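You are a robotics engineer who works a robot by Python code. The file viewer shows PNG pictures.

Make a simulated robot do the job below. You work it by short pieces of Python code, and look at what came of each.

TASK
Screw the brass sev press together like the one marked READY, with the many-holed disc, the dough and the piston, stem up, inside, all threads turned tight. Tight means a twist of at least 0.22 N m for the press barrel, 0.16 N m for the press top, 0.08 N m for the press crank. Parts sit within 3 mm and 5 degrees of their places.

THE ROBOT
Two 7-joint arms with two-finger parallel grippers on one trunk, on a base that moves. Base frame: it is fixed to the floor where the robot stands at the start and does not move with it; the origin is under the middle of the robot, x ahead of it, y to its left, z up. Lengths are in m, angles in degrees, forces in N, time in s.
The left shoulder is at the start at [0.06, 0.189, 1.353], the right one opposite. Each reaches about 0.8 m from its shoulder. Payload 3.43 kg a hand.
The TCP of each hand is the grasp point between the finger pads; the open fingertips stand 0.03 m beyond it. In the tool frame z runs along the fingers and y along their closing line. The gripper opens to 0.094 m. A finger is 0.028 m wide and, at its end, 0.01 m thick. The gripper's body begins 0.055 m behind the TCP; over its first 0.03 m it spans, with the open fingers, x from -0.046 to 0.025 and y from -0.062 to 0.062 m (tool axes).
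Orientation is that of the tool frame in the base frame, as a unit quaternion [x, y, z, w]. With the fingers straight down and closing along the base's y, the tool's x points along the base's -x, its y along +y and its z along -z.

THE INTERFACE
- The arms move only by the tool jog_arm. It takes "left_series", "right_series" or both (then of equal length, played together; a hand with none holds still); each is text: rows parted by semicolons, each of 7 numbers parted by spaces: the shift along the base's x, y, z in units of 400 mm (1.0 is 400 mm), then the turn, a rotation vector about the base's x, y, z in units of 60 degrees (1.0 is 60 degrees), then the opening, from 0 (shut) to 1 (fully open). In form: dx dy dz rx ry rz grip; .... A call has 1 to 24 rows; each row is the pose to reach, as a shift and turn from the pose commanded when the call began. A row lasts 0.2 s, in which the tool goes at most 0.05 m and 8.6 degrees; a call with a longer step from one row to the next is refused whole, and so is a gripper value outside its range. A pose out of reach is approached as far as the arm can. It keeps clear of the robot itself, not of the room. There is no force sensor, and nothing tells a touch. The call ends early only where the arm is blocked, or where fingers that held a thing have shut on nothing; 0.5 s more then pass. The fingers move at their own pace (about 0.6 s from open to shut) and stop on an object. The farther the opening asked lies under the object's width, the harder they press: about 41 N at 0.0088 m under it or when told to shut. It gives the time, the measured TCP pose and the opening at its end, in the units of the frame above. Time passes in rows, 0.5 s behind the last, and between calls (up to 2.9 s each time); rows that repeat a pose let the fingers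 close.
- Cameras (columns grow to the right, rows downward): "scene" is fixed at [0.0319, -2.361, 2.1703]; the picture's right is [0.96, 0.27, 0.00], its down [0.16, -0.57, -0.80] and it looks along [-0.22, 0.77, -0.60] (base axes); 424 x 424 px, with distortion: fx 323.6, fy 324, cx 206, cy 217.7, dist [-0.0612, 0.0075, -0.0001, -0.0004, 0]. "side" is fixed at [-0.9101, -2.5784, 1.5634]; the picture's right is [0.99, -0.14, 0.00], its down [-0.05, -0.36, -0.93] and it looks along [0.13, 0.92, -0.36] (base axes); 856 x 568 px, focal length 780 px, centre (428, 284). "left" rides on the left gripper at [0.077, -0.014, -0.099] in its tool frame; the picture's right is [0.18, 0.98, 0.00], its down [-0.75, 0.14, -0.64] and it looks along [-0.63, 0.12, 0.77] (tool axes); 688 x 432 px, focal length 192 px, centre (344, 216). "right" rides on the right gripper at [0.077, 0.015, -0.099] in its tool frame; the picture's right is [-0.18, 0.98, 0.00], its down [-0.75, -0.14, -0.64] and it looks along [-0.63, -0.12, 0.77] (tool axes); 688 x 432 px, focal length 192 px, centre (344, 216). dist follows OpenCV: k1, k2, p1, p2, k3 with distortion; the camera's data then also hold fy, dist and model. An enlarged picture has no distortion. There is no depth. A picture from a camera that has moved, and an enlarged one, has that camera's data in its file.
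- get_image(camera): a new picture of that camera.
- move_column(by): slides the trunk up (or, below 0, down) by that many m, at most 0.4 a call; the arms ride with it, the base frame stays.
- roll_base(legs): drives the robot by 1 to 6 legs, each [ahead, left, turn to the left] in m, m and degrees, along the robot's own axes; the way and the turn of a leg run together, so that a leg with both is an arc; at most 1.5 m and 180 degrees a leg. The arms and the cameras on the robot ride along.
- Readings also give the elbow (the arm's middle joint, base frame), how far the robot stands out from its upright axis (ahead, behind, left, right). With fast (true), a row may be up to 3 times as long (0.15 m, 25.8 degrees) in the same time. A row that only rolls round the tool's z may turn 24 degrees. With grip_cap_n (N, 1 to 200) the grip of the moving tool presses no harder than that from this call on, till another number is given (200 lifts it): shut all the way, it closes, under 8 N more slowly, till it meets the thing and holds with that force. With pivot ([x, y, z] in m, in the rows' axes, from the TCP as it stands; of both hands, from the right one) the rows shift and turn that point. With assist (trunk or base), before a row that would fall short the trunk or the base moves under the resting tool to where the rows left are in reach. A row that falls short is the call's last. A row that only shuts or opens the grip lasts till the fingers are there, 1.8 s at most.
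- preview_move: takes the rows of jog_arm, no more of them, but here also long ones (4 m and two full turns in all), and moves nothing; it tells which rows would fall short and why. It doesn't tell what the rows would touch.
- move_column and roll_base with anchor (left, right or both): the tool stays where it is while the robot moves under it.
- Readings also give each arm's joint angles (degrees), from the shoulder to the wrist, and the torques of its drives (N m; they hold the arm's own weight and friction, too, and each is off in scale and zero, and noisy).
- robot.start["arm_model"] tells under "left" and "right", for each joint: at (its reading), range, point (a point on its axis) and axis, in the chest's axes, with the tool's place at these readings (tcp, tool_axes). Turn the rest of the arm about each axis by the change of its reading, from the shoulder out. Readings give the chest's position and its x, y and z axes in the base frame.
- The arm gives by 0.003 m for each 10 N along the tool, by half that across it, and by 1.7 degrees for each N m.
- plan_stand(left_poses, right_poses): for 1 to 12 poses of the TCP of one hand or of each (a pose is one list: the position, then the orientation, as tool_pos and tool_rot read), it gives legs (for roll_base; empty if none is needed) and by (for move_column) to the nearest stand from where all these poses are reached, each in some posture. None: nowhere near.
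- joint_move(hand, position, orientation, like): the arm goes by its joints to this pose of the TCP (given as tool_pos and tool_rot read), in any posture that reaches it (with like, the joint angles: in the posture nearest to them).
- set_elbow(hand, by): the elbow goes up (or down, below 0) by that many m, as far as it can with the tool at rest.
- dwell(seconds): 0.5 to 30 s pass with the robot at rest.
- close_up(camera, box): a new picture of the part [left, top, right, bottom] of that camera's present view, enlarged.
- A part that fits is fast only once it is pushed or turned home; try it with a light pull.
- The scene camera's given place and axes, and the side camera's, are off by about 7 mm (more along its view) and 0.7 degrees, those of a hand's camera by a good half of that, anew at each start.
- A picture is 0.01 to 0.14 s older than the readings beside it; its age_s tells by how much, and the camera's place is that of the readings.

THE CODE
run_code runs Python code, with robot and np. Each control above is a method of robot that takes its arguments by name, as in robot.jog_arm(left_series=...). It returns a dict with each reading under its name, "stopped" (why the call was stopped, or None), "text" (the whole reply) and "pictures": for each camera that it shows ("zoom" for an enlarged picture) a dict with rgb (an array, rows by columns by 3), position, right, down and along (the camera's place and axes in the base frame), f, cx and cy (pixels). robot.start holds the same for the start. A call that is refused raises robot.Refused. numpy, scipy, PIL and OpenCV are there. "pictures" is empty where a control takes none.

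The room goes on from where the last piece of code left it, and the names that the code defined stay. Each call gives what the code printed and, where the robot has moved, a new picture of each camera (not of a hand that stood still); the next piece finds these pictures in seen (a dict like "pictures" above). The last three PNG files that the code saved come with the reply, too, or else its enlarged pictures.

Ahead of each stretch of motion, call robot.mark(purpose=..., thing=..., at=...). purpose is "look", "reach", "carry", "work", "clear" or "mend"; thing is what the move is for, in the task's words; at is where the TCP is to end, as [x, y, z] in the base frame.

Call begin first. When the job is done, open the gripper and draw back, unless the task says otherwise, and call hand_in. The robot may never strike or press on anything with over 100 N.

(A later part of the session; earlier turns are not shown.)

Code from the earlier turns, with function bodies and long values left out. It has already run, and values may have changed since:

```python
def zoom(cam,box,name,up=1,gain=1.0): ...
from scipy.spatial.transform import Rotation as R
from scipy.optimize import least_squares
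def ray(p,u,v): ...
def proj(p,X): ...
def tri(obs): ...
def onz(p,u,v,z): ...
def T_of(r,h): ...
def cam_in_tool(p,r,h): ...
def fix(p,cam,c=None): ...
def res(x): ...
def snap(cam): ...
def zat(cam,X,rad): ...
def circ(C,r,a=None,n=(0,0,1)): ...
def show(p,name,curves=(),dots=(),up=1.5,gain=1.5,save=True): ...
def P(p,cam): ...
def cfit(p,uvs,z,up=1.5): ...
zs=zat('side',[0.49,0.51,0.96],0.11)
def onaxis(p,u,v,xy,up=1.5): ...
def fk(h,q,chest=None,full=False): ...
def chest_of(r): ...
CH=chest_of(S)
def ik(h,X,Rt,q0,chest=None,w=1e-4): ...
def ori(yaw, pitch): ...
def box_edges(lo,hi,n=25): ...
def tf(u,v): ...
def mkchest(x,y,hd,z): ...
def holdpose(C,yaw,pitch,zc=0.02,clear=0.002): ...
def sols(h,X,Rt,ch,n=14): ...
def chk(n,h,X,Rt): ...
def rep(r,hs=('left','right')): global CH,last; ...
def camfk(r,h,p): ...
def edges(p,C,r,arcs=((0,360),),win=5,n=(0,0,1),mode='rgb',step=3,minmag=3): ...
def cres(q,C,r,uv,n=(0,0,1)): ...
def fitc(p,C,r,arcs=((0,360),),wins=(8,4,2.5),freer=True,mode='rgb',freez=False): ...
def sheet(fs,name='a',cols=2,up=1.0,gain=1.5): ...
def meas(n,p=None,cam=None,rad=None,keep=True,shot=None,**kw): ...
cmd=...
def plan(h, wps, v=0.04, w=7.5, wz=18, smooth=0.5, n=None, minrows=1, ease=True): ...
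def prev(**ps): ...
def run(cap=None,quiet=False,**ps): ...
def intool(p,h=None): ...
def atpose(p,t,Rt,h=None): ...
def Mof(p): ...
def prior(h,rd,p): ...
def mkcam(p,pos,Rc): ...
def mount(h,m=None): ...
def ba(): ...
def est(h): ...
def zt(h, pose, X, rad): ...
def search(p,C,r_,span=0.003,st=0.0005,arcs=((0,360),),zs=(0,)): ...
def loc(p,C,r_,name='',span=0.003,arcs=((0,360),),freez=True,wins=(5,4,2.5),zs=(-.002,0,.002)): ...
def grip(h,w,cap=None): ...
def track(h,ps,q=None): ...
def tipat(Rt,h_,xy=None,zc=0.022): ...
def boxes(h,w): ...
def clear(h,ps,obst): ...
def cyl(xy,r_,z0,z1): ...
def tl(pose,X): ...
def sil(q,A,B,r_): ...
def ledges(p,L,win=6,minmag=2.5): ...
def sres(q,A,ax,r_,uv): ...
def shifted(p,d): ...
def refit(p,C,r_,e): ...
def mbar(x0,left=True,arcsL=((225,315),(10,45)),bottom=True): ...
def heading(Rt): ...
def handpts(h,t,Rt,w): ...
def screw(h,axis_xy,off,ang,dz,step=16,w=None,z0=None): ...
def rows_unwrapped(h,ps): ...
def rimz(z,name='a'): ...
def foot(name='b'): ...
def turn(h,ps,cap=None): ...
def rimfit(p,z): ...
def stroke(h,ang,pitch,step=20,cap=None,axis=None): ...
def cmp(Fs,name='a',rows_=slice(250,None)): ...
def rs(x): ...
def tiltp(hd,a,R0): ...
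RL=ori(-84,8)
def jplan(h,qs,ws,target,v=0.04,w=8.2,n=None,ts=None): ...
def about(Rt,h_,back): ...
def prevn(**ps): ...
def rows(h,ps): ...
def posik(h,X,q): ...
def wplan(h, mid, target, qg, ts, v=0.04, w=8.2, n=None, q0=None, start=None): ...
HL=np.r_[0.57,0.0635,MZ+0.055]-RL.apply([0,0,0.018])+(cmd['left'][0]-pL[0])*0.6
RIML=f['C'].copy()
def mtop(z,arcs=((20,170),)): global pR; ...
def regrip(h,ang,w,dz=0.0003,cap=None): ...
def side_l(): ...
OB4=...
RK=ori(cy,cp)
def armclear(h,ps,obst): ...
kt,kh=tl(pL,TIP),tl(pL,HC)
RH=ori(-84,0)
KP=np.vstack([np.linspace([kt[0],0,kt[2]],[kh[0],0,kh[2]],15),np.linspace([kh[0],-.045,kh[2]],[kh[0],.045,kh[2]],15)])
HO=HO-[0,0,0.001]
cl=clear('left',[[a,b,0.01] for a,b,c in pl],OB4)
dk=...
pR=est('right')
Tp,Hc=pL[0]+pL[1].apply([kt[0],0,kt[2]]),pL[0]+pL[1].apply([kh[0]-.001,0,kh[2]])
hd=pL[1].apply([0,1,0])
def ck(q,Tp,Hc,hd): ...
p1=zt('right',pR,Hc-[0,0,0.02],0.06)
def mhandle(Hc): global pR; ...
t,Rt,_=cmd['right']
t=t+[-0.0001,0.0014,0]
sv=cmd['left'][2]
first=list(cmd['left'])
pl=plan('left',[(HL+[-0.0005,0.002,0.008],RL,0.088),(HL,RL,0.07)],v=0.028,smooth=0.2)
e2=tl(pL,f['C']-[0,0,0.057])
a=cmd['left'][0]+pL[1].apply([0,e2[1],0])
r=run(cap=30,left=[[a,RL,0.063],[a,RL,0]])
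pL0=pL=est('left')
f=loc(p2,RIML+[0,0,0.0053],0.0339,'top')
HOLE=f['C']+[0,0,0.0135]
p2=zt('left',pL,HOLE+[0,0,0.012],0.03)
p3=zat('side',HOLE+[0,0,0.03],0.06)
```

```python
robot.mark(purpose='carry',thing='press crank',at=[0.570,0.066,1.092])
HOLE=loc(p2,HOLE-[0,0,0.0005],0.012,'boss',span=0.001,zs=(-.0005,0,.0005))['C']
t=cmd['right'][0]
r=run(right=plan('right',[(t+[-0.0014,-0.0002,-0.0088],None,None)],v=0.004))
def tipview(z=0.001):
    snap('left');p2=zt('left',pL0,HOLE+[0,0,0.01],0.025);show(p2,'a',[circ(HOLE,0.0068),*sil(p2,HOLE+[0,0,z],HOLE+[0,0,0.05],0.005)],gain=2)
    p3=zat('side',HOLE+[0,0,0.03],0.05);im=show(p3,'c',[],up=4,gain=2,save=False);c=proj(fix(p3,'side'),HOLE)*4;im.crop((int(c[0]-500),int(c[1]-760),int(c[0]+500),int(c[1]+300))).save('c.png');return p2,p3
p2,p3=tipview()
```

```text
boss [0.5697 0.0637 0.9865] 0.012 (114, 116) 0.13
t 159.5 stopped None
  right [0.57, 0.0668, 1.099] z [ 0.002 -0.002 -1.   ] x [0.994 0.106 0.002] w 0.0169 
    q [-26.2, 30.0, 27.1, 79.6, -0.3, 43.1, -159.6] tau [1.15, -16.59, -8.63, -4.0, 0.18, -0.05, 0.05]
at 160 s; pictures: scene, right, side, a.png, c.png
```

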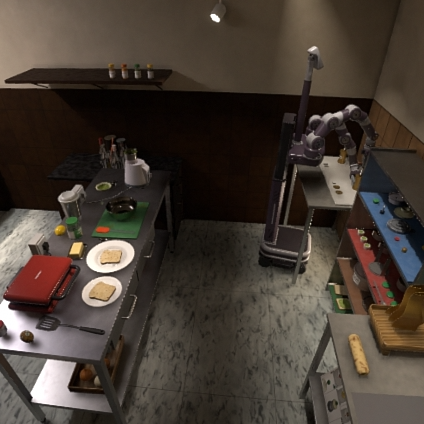

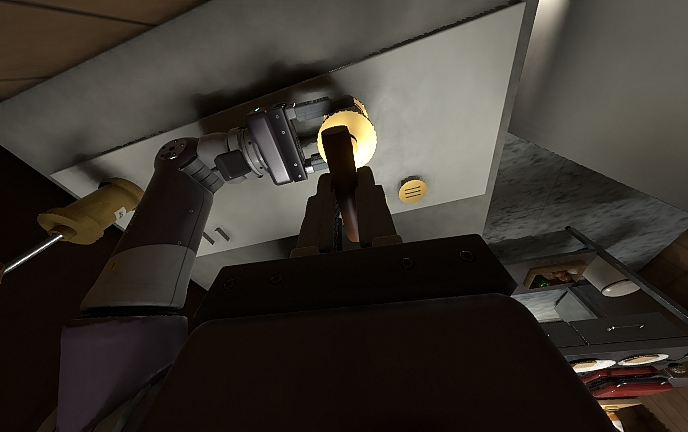

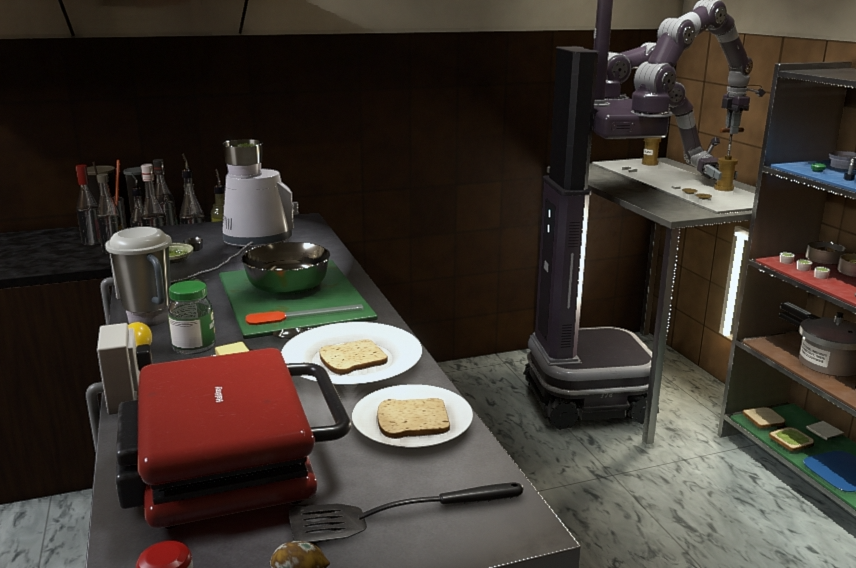

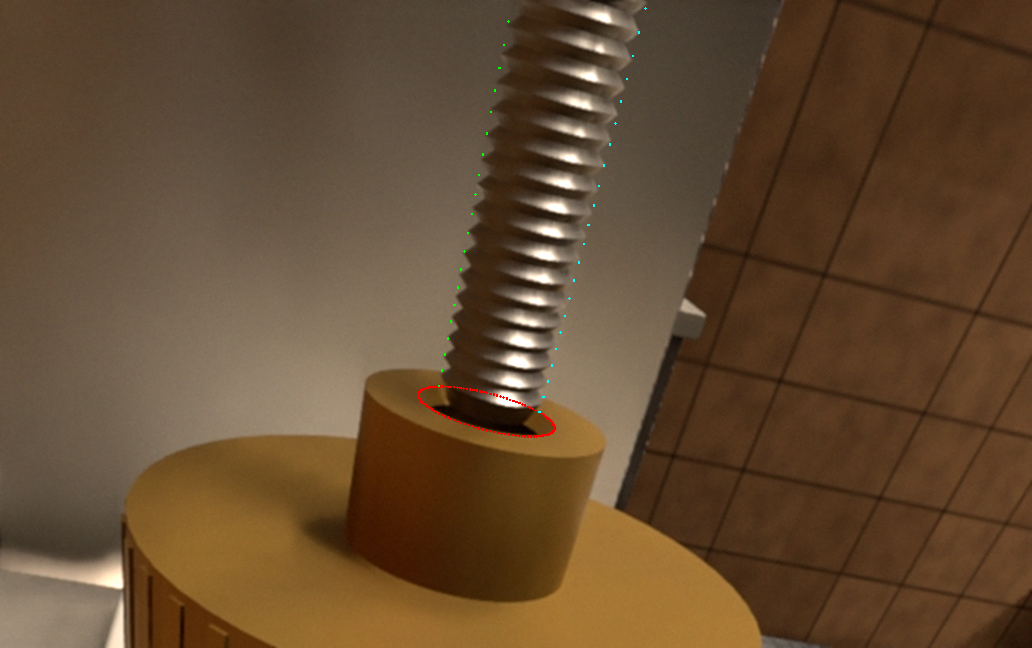

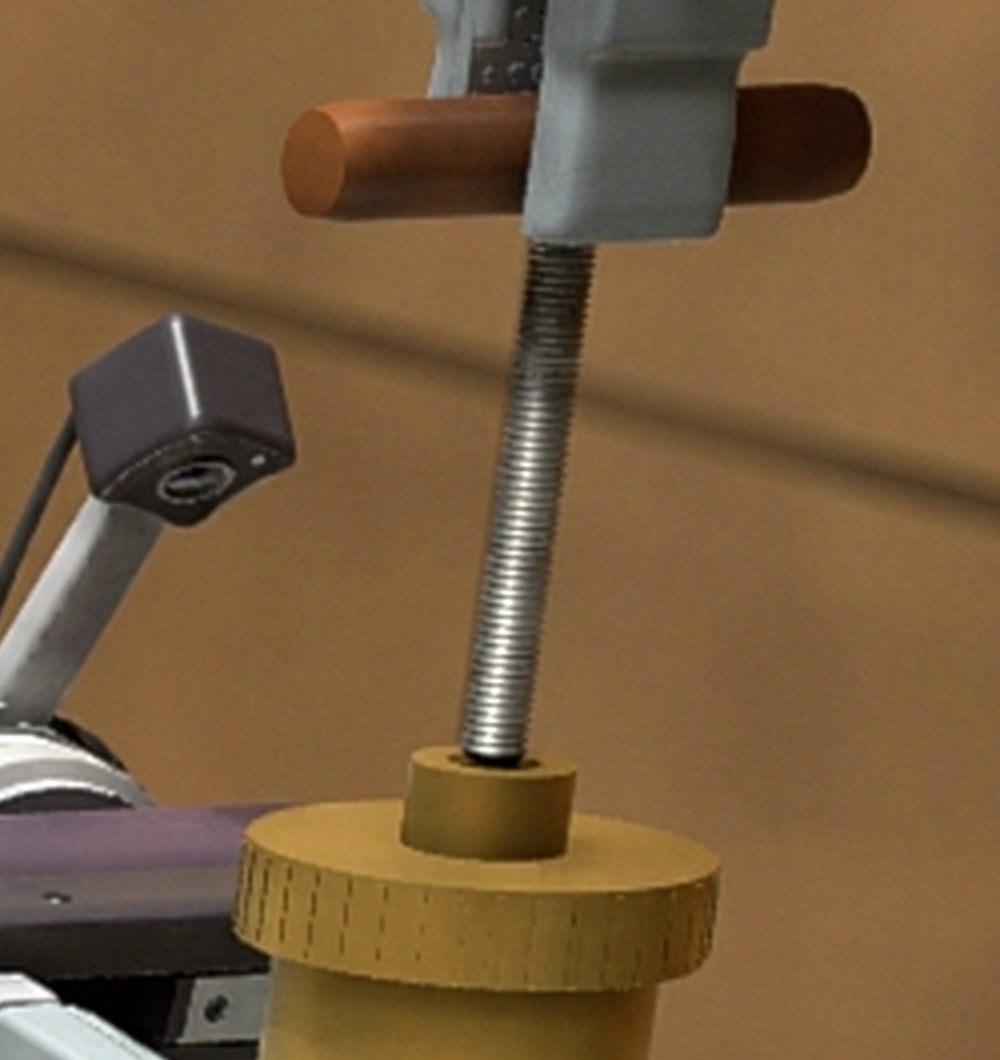

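```python
def fz(r):return fk('right',r['right_joint angles'],CH0)[0][2]
CH0=CH;z0=fz(last);zc0=cmd['right'][0][2];tau0=np.array(last['right_joint torques'])
for dz in(0.0065,0.0025,0.0025,0.002):
    r=run(right=plan('right',[(cmd['right'][0]-[0,0,dz],None,None)],v=0.003))
    lag=(zc0-cmd['right'][0][2])-(z0-fz(r));dt_=np.array(r['right_joint torques'])-tau0;print('sunk',z0-fz(r),'lag',lag,dt_)
    if dt_[1]+dt_[2]>2.2:break
p2,p3=tipview()
```

```text
t 160.4 stopped None
  right [0.5707, 0.0664, 1.0953] z [ 0.    -0.002 -1.   ] x [ 0.994  0.106 -0.   ] w 0.0169 
    q [-26.1, 30.6, 27.2, 79.2, -0.3, 42.9, -159.7] tau [0.15, -11.15, -6.43, -3.39, 0.37, -1.03, 0.01]
sunk 0.003804769019882581 lag 0.002695230980117369 [-1.    5.44  2.2   0.61  0.19 -0.98 -0.04]
at 160 s; pictures: scene, right, side, a.png, c.png
```

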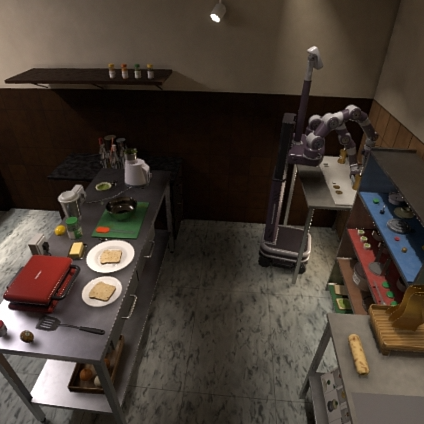

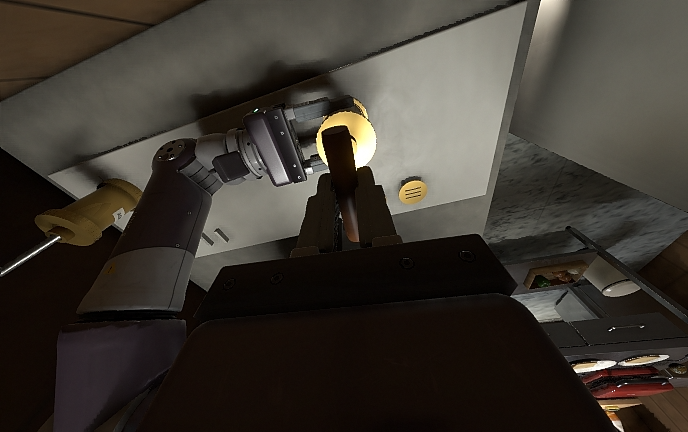

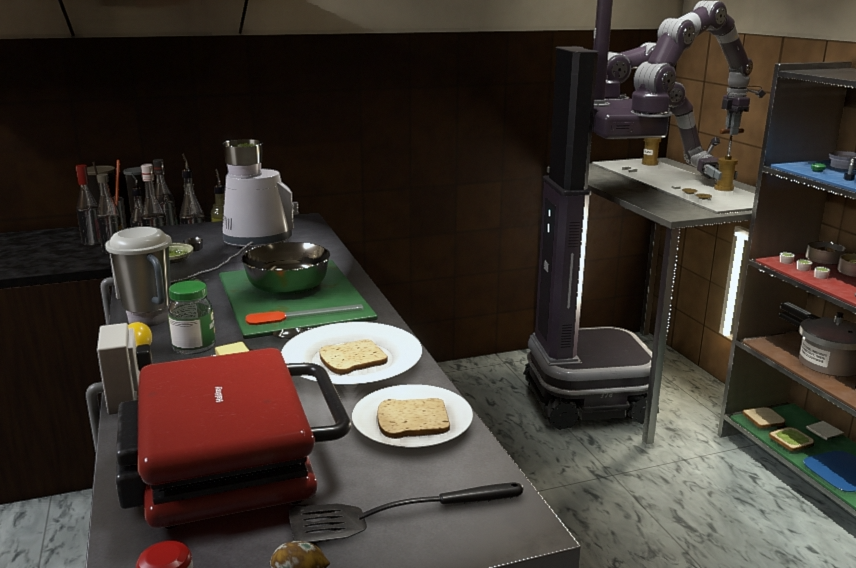

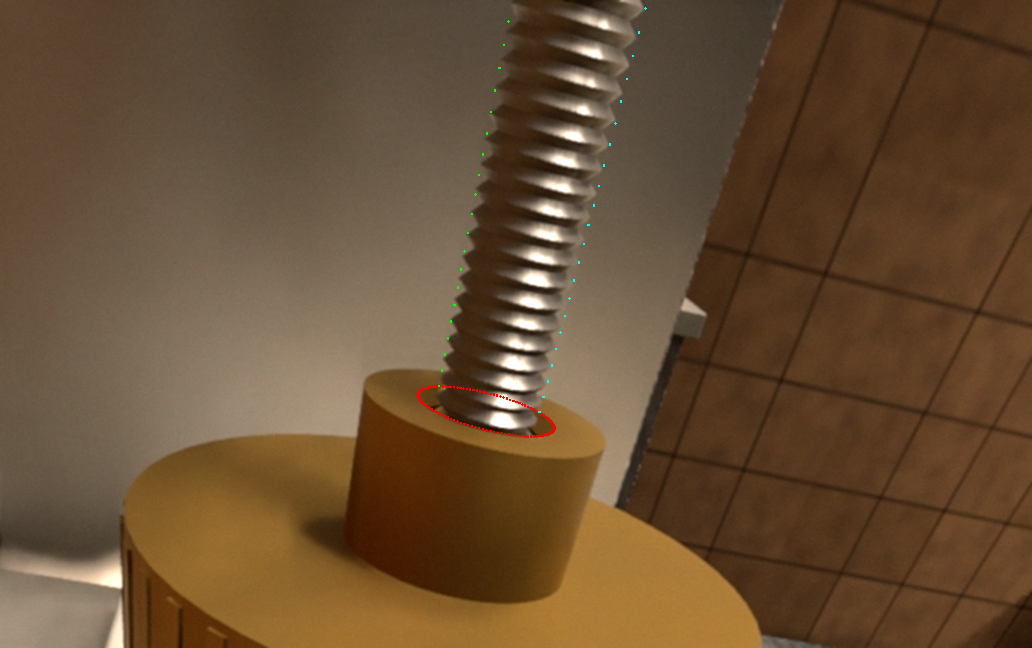

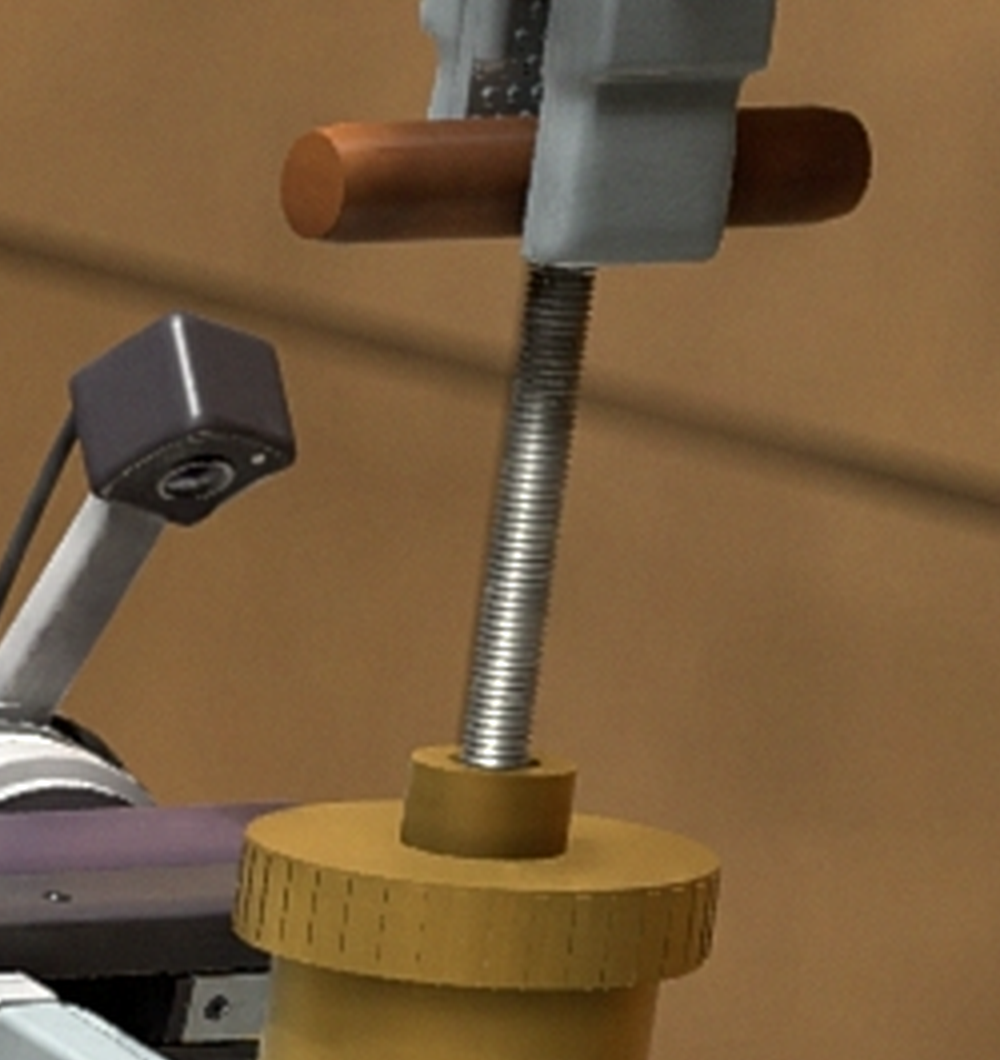

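```python
robot.mark(purpose='work',thing='press crank',at=[0.570,0.066,1.085])
zk0=fz(last);t,Rt,_=cmd['right'];AK=np.array([0.5704,0.0663])
r=turn('right',[[np.r_[AK,t[2]+0.0008],Rt,0]]+screw('right',AK,[0,0],-162,-0.0012,step=18,z0=t[2]+0.0008),cap=15)
print('sunk',zk0-fz(r));p2,p3=tipview()
```

```text
t 163.0 stopped None
  right [0.5703, 0.0656, 1.0949] z [-0.001 -0.004 -1.   ] x [-0.913 -0.409  0.003] w 0.0171 
    q [-26.0, 30.8, 27.2, 79.2, -0.2, 42.9, 2.0] tau [-0.58, -12.98, -6.65, -3.0, 0.32, -0.17, 0.05]
  cmd [0.5704 0.0663 1.0913] -156.0 heading -155.87 other [0.5688, 0.0809, 0.9189] [-1.76, -12.94, -4.98, -0.93, -0.23, -1.55, 0.18]
sunk 0.0015483297683236419
at 163 s; pictures: scene, right, side, a.png, c.png
```

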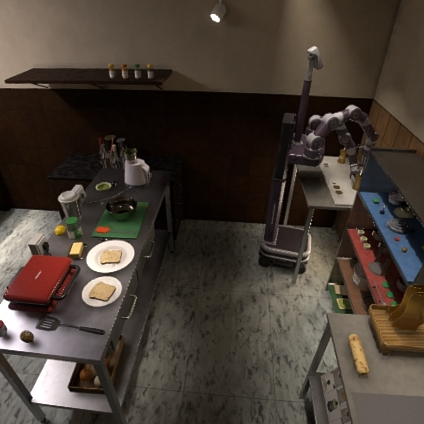

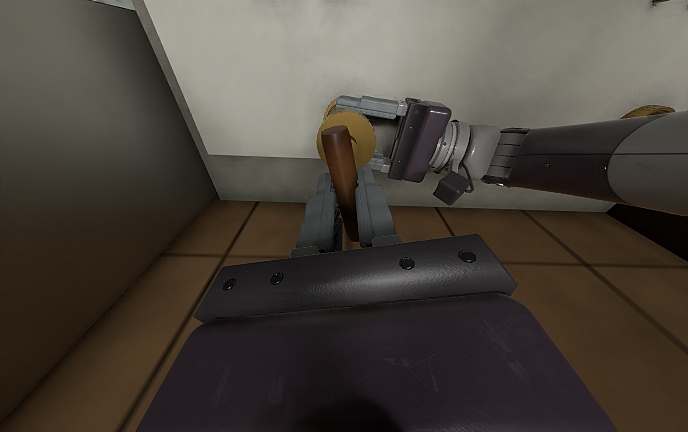

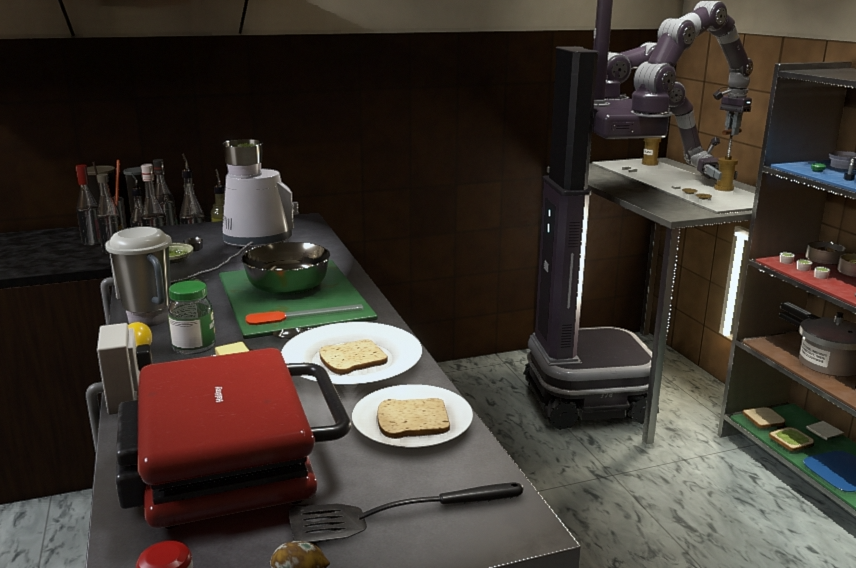

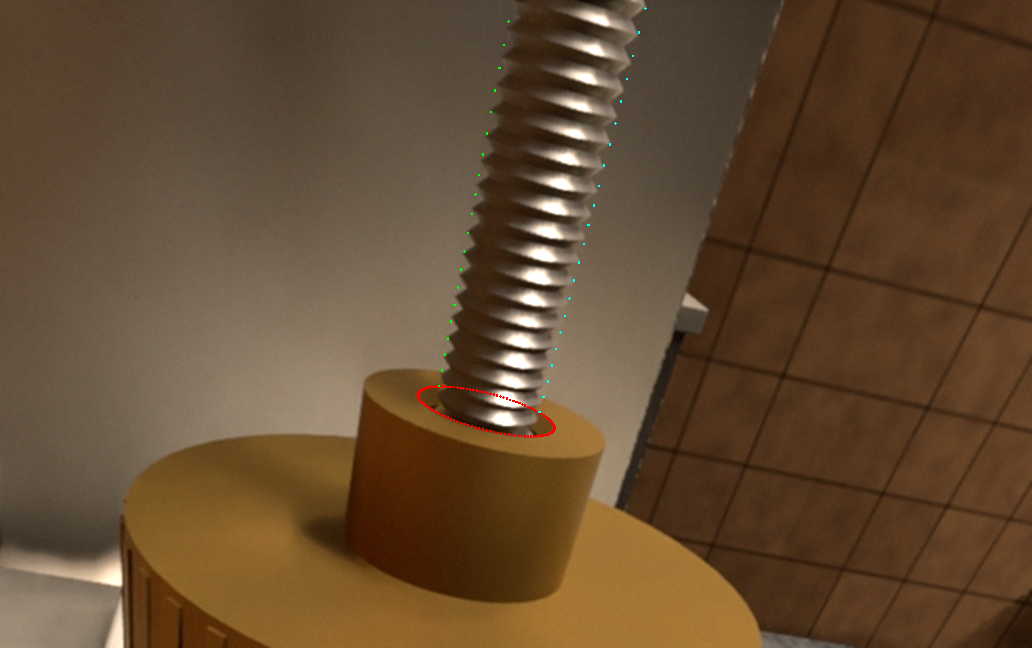

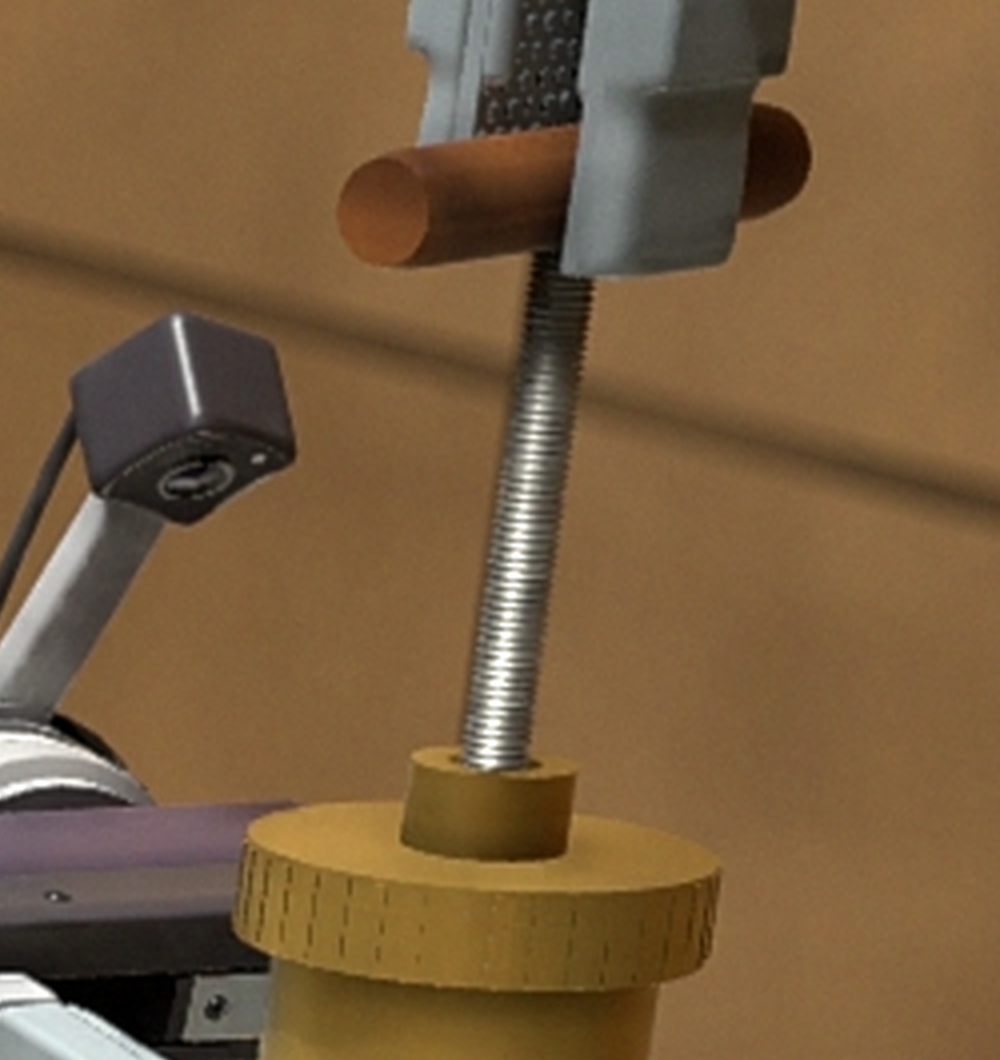

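```python
r=stroke('right',-164,0.0016,step=20)
print('sunk',zk0-fz(r));p2,p3=tipview()
a=zat('side',[0.57,0.065,1.02],0.07);show(a,'b',[circ([0.5695,0.0655,0.9865],0.012)],up=2,gain=2)
show(zs,'a',[circ([0.4737,0.522,0.9865],0.012),circ([0.4737,0.522,0.973],0.0339),*sil(fix(zs,'side'),np.array([0.4505,0.561,1.064]),np.array([0.4972,0.4836,1.064]),0.0088)],up=2.2,gain=2)
```

```text
t 165.3 stopped None
  right [0.5699, 0.0657, 1.0926] z [ 0.001 -0.004 -1.   ] x [ 0.763  0.646 -0.001] w 0.0171 
    q [-26.0, 30.7, 27.4, 79.3, -0.3, 42.5, 166.0] tau [-0.22, -14.32, -7.85, -4.11, 0.26, -0.78, 0.04]
  cmd [0.5704 0.0663 1.0906] 40.0 heading 40.24 other [0.5688, 0.081, 0.9189] [-1.57, -12.61, -5.4, -0.46, -0.26, -1.65, 0.1]
sunk 0.0024023834232611563
at 165 s; pictures: scene, right, side, c.png, b.png, a.png
```

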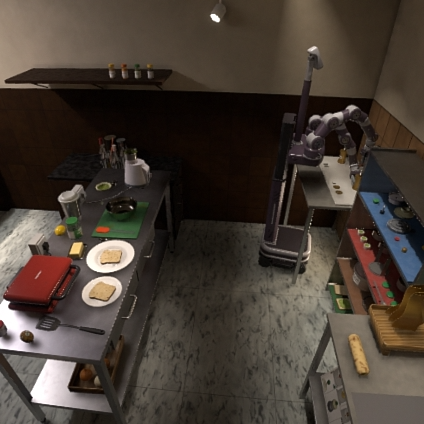

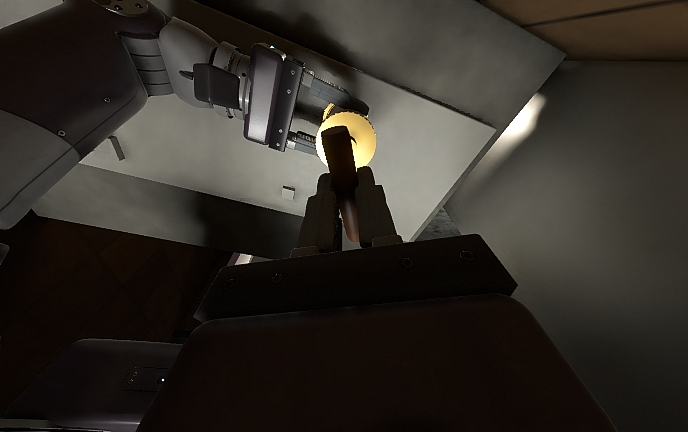

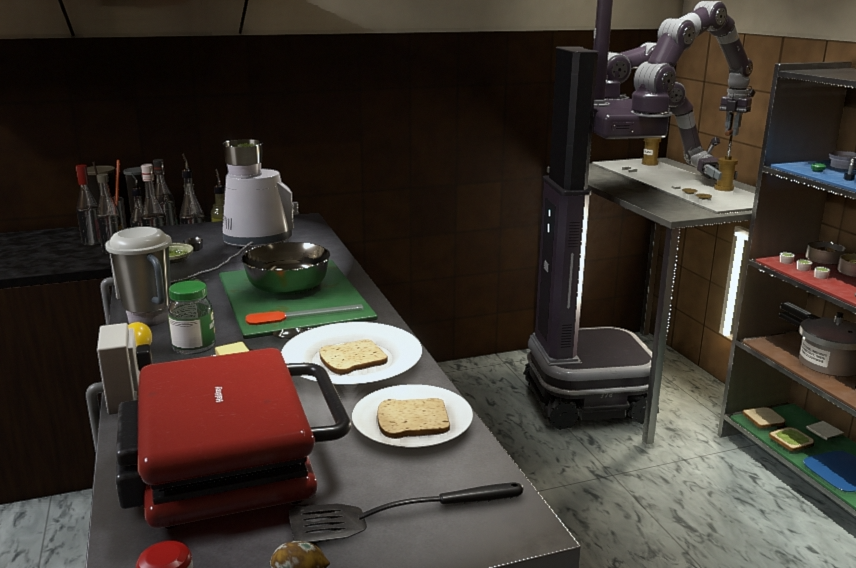

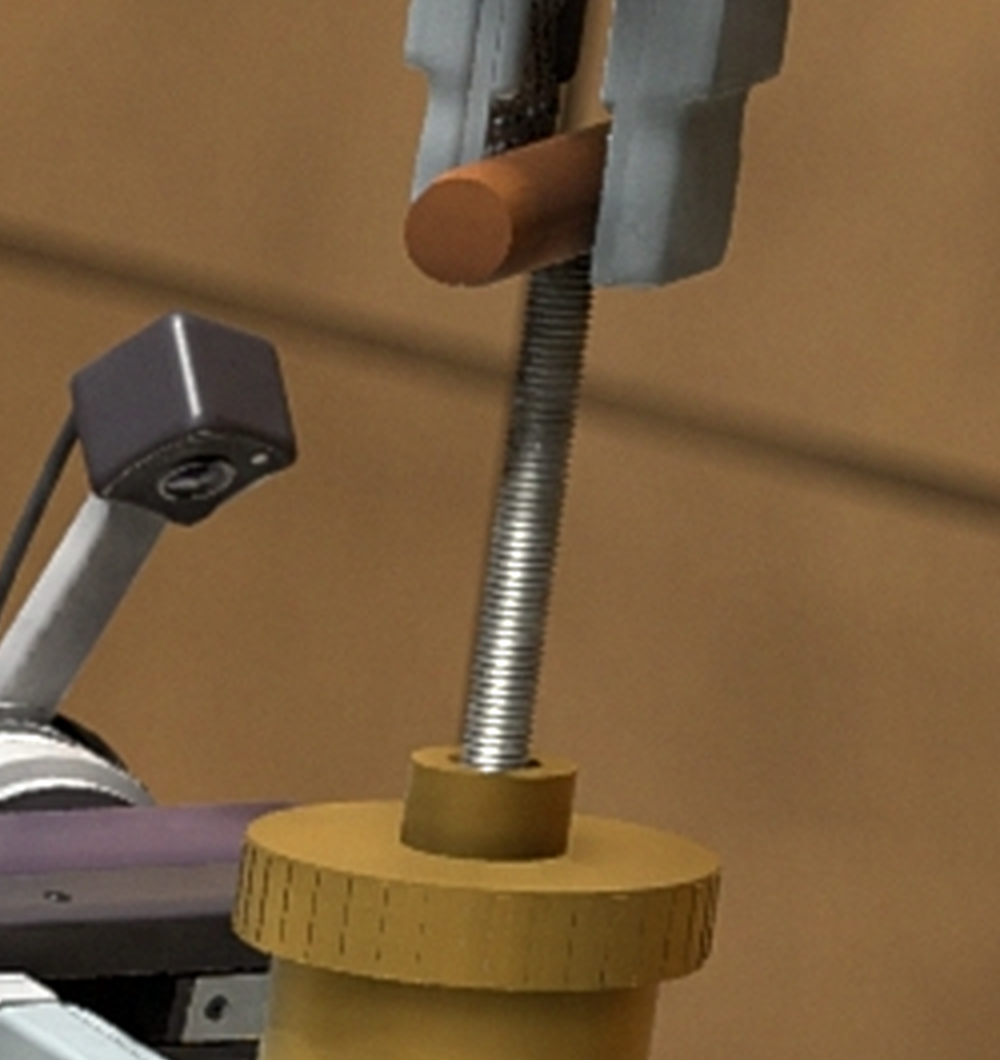

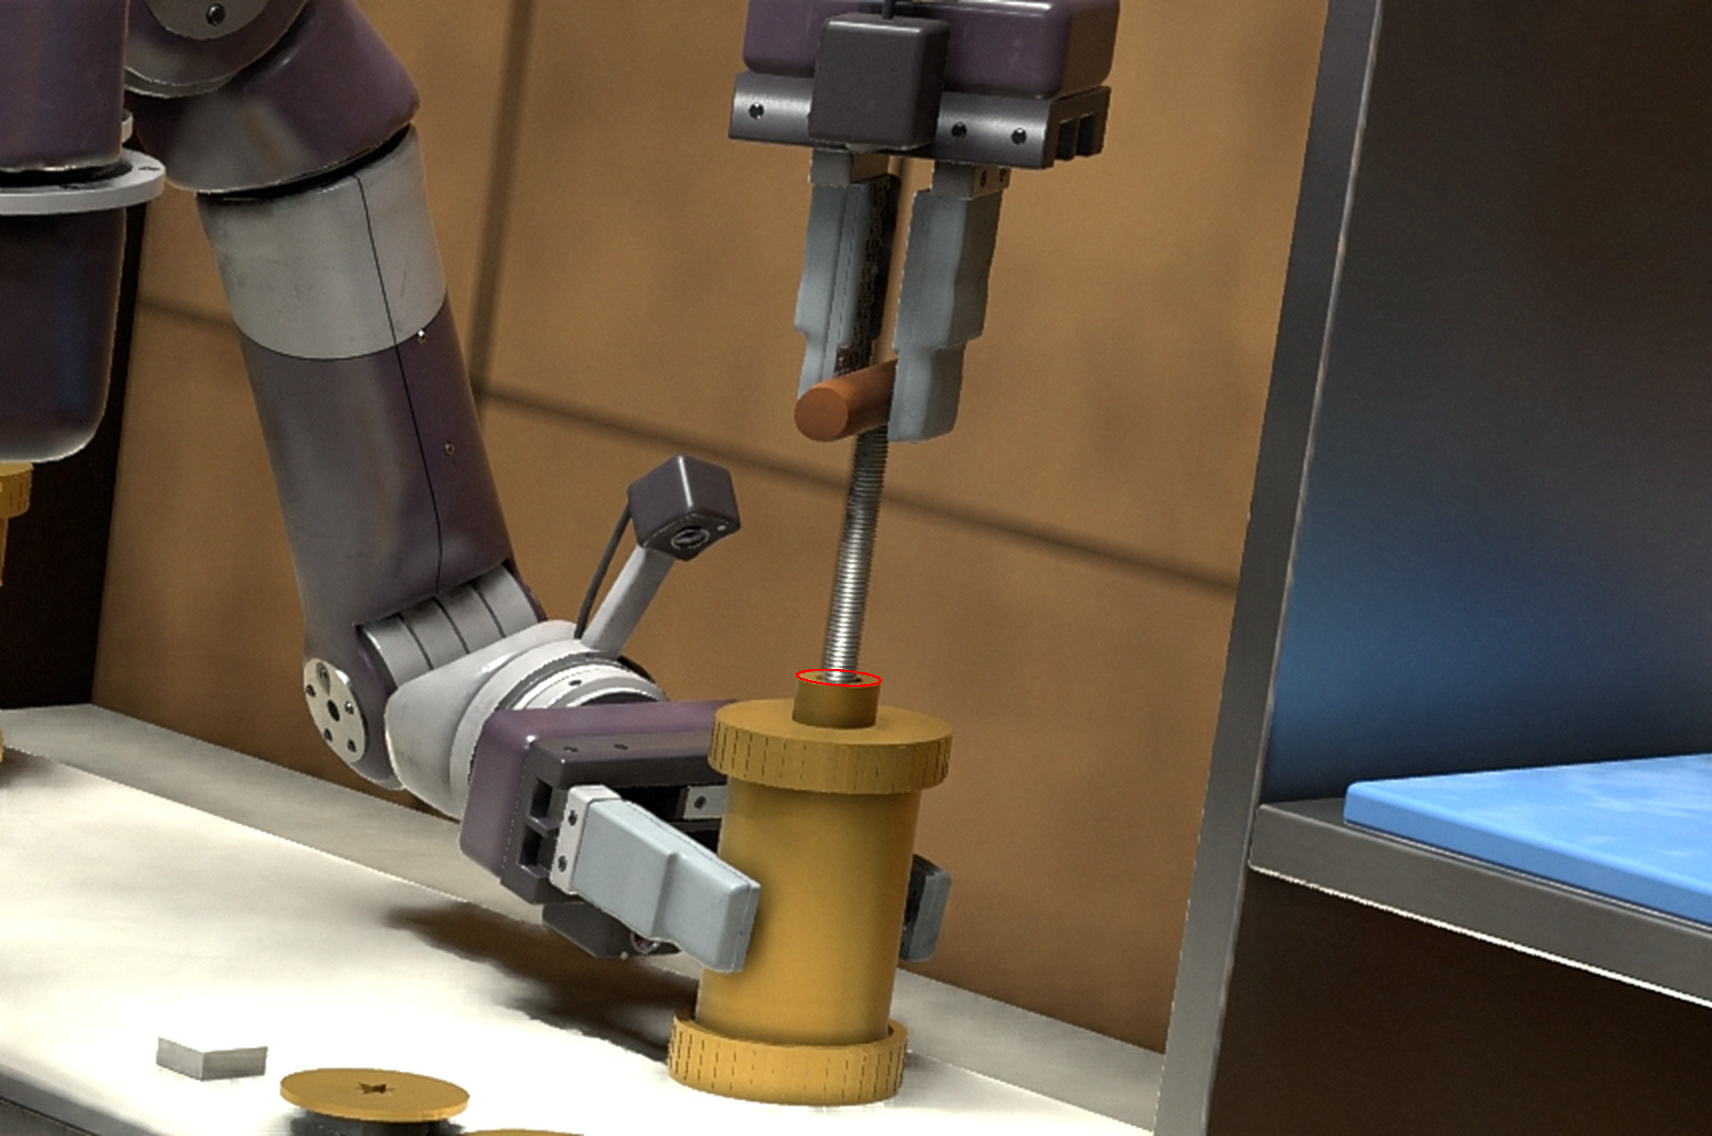

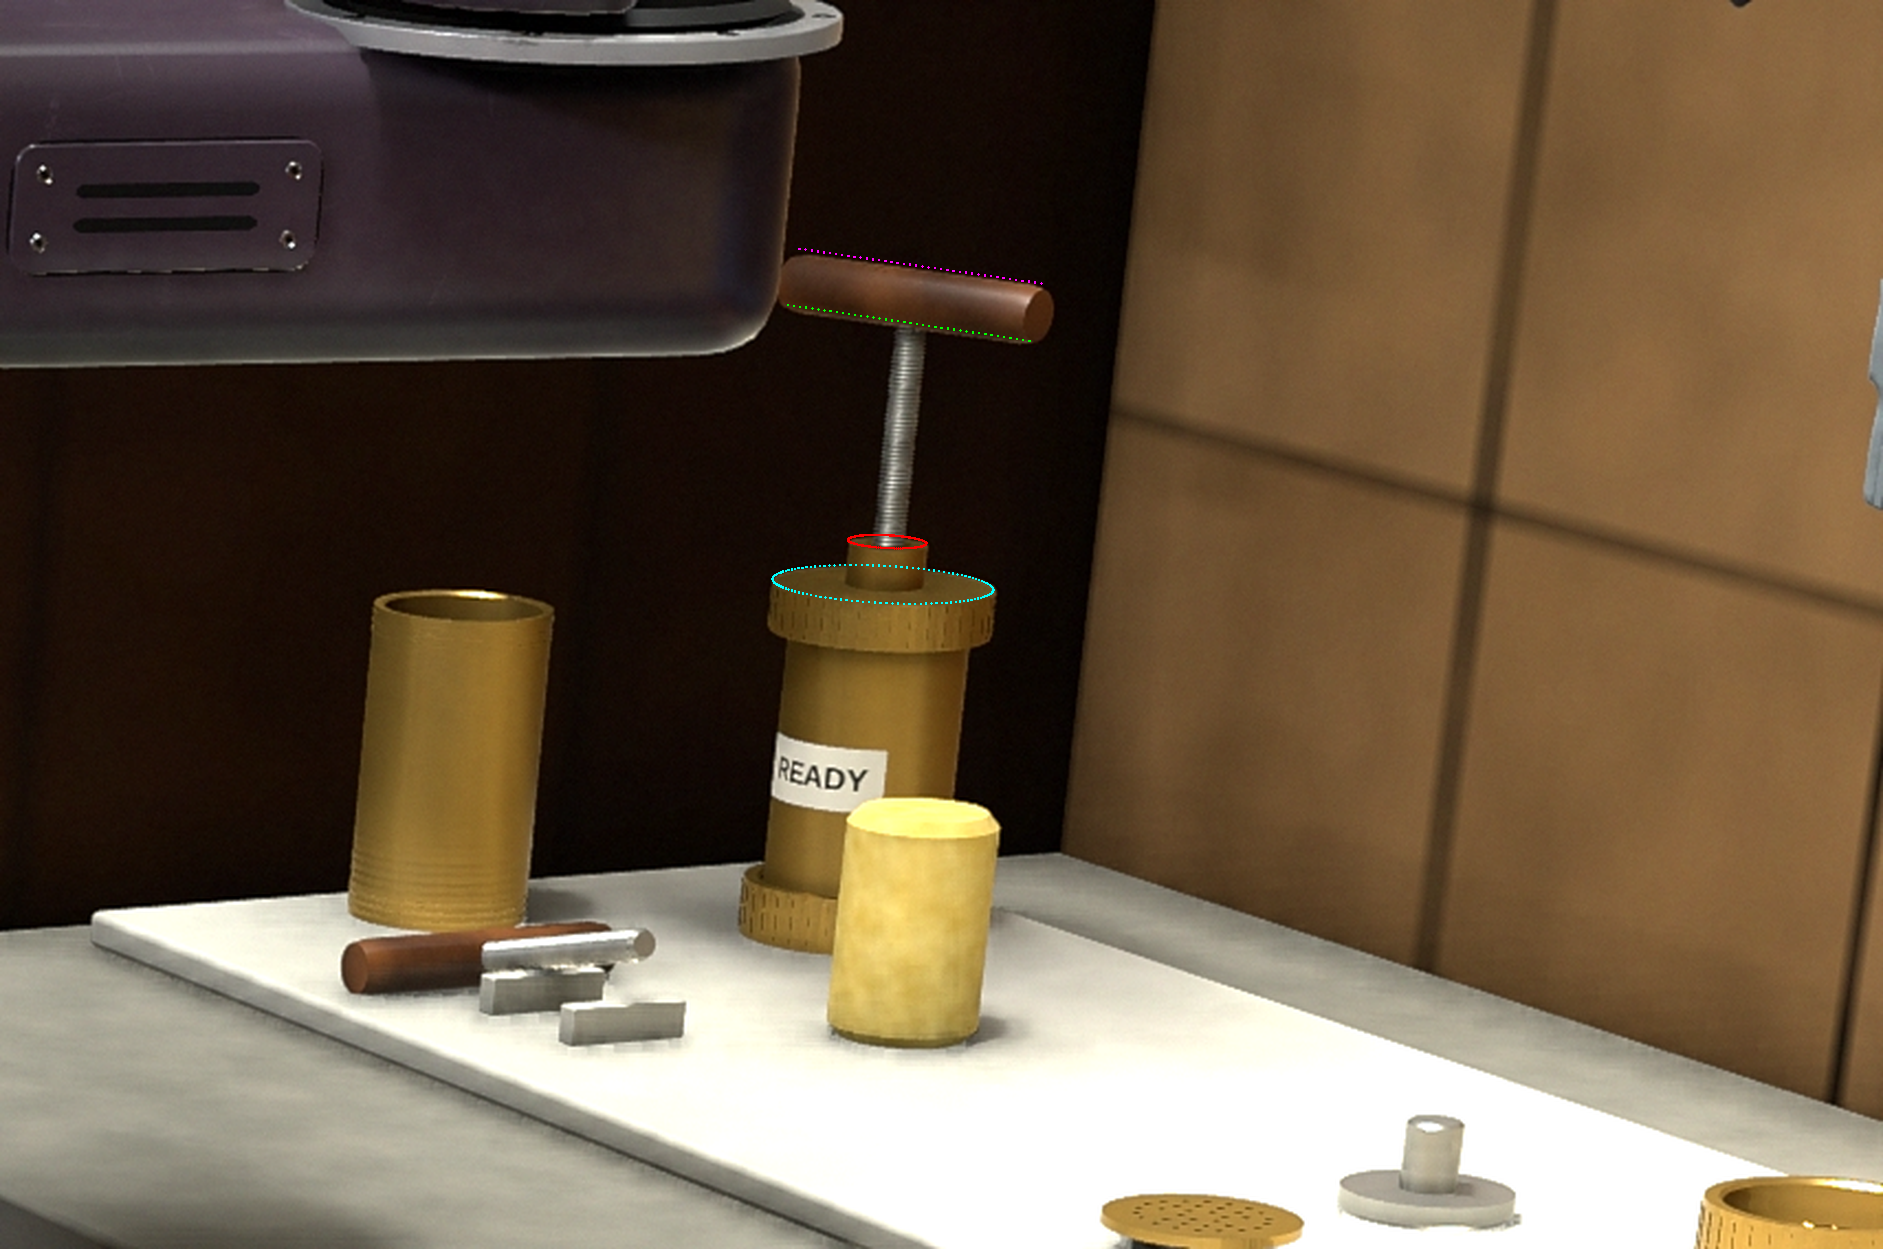

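```python
def hz(p,xy,z,hdg,rng_):
    q=fix(p,'side');ax=np.array([np.cos(np.radians(hdg)),np.sin(np.radians(hdg)),0])
    for win in(7,3):
        C=np.r_[xy,z];E=np.vstack([ledges(p,L,win,1.5) for a,b in rng_ for L in sil(q,C+ax*a,C+ax*b,0.0088)])
        s=least_squares(lambda y:sres(q,np.r_[xy,y[0]],ax,0.0088,E),[z],loss='cauchy',f_scale=0.5,x_scale=1e-3);z=s.x[0]
    return round(z,5),len(E),np.median(np.abs(s.fun)).round(2)
print('READY',hz(zs,[0.4737,0.522],1.063,301,[(-.035,.035)]),loc(zs,[0.4737,0.522,0.9725],0.0339,span=0,zs=(0,),wins=(3,2,2))['C'])
print('ours',hz(a,[0.5692,0.066],1.073,40,[(-.036,-.018)]))
def cycle(zg,end=-332,cap=12):
    t,Rt,_=cmd['right'];up=np.r_[AK,zg+0.026];Ra=R.from_euler('z',8,degrees=True)
    ps=[[t,Rt,0.05],[np.r_[AK,zg+0.013],Ra*Rt,0.05],[up,Ra*Ra*Rt,0.05]]
    sv=cmd['right'];cmd['right']=ps[-1];ps=ps+screw('right',AK,[0,0],316,0,step=22);cmd['right']=sv;Rn=ps[-1][1]
    ps+=[[np.r_[AK,zg+0.012],Rn,0.05],[np.r_[AK,zg],Rn,0.05],[np.r_[AK,zg],Rn,0]]
    r=turn('right',ps,cap);assert not r['stopped'];return r
r=cycle(1.0918)
assert r['right_width']<0.019
r=stroke('right',-332,0.003)
a=zat('side',[0.57,0.065,1.02],0.07);print('ours',hz(a,[0.5692,0.066],1.070,40,[(-.036,-.018)]));p2,p3=tipview()
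```

```text
[0.4661 0.5036 0.9762] 0.0339 (77, 81) 0.22
READY (np.float64(1.06274), 80, np.float64(0.71)) [0.4661 0.5036 0.9762]
ours (np.float64(1.07204), 73, np.float64(0.24))
t 172.6 stopped None
  right [0.5696, 0.0656, 1.0923] z [ 0.  0. -1.] x [0.977 0.213 0.   ] w 0.0174 
    q [-26.1, 30.6, 27.5, 79.6, -0.2, 42.3, -165.9] tau [-0.13, -15.61, -9.19, -4.69, 0.33, -0.23, 0.06]
  cmd [0.5704 0.0663 1.0918] 12.0 heading 12.29 other [0.5686, 0.0809, 0.9188] [-1.42, -12.74, -5.36, -0.67, -0.01, -1.35, 0.2]
t 176.6 stopped None
  right [0.57, 0.0666, 1.0895] z [-0.002 -0.001 -1.   ] x [ 0.767  0.641 -0.002] w 0.0174 
    q [-26.0, 31.0, 27.5, 79.3, 0.0, 42.2, 166.1] tau [0.21, -15.91, -9.1, -4.62, 0.41, -0.21, 0.08]
  cmd [0.5704 0.0663 1.089 ] 40.0 heading 39.88 other [0.5686, 0.0809, 0.9189] [-1.32, -12.45, -5.84, -0.59, -0.07, -1.57, 0.19]
ours (np.float64(1.06923), 79, np.float64(0.24))
at 177 s; pictures: scene, side, a.png, c.png
```

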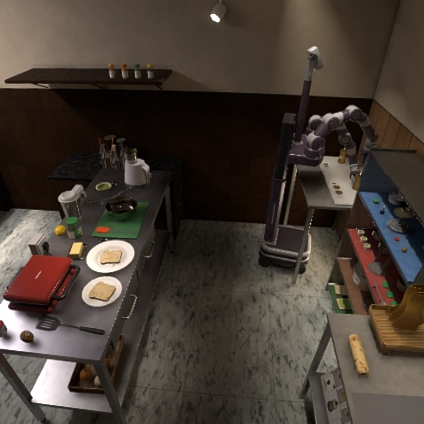

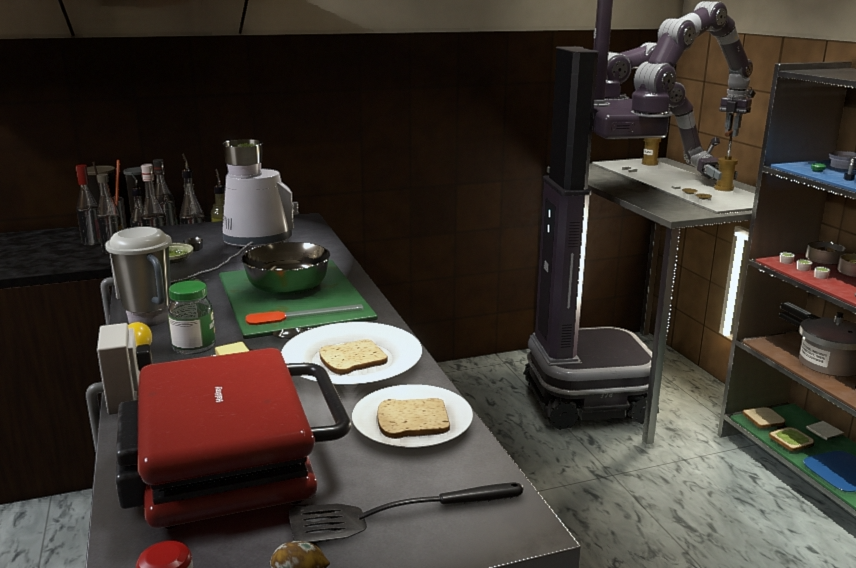

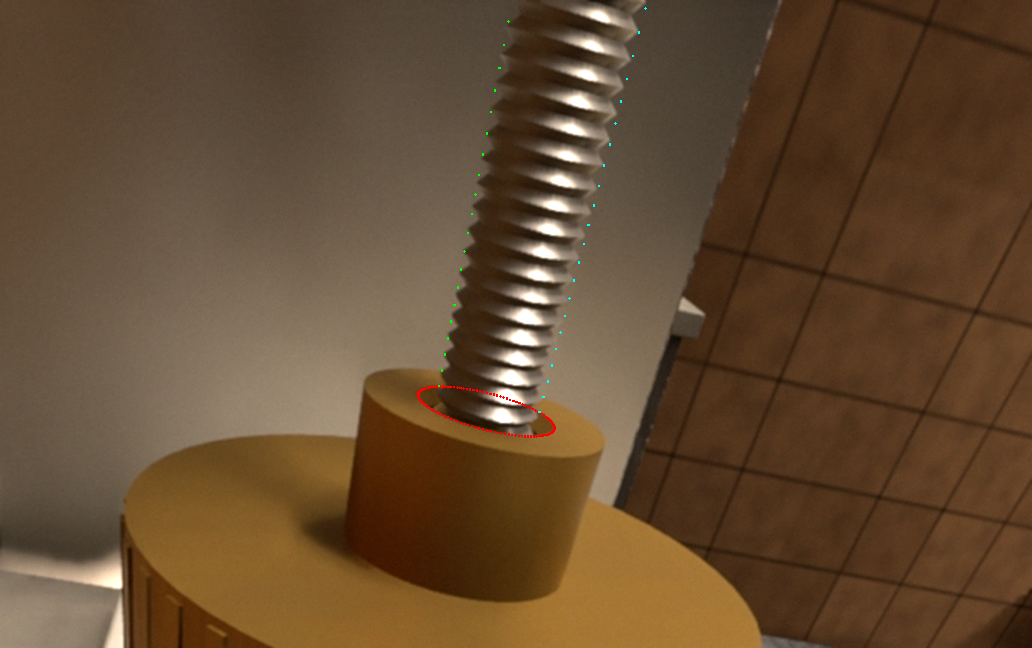

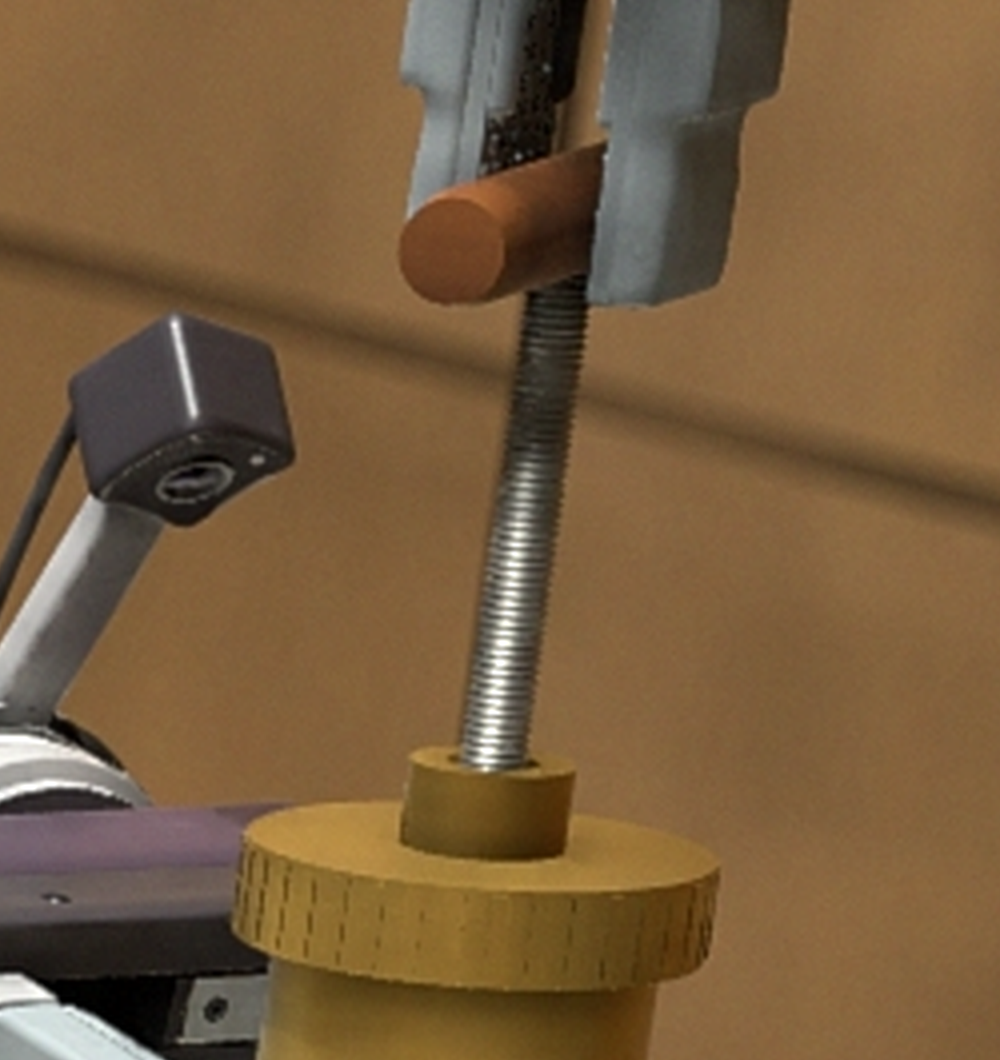

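```python
print(cmd)
a=zat('side',[0.57,0.065,1.02],0.07); print(hz(a,[0.5692,0.066],1.069,40,[(-.036,-.018)]))
```

```text
{'left': [array([0.5661, 0.0807, 0.9175]), Rotation.from_matrix(array([[ 0.0145, -0.9945,  0.1035],
                            [-0.1384, -0.1045, -0.9848],
                            [ 0.9903, -0.    , -0.1392]])), 0], 'right': [array([0.5704, 0.0663, 1.089 ]), Rotation.from_matrix(array([[ 0.766 ,  0.6428,  0.    ],
                            [ 0.6428, -0.766 ,  0.    ],
                            [ 0.    ,  0.    , -1.    ]])), 0]}
(np.float64(1.06923), 79, np.float64(0.25))
at 177 s; pictures: 393_zoom.png
```

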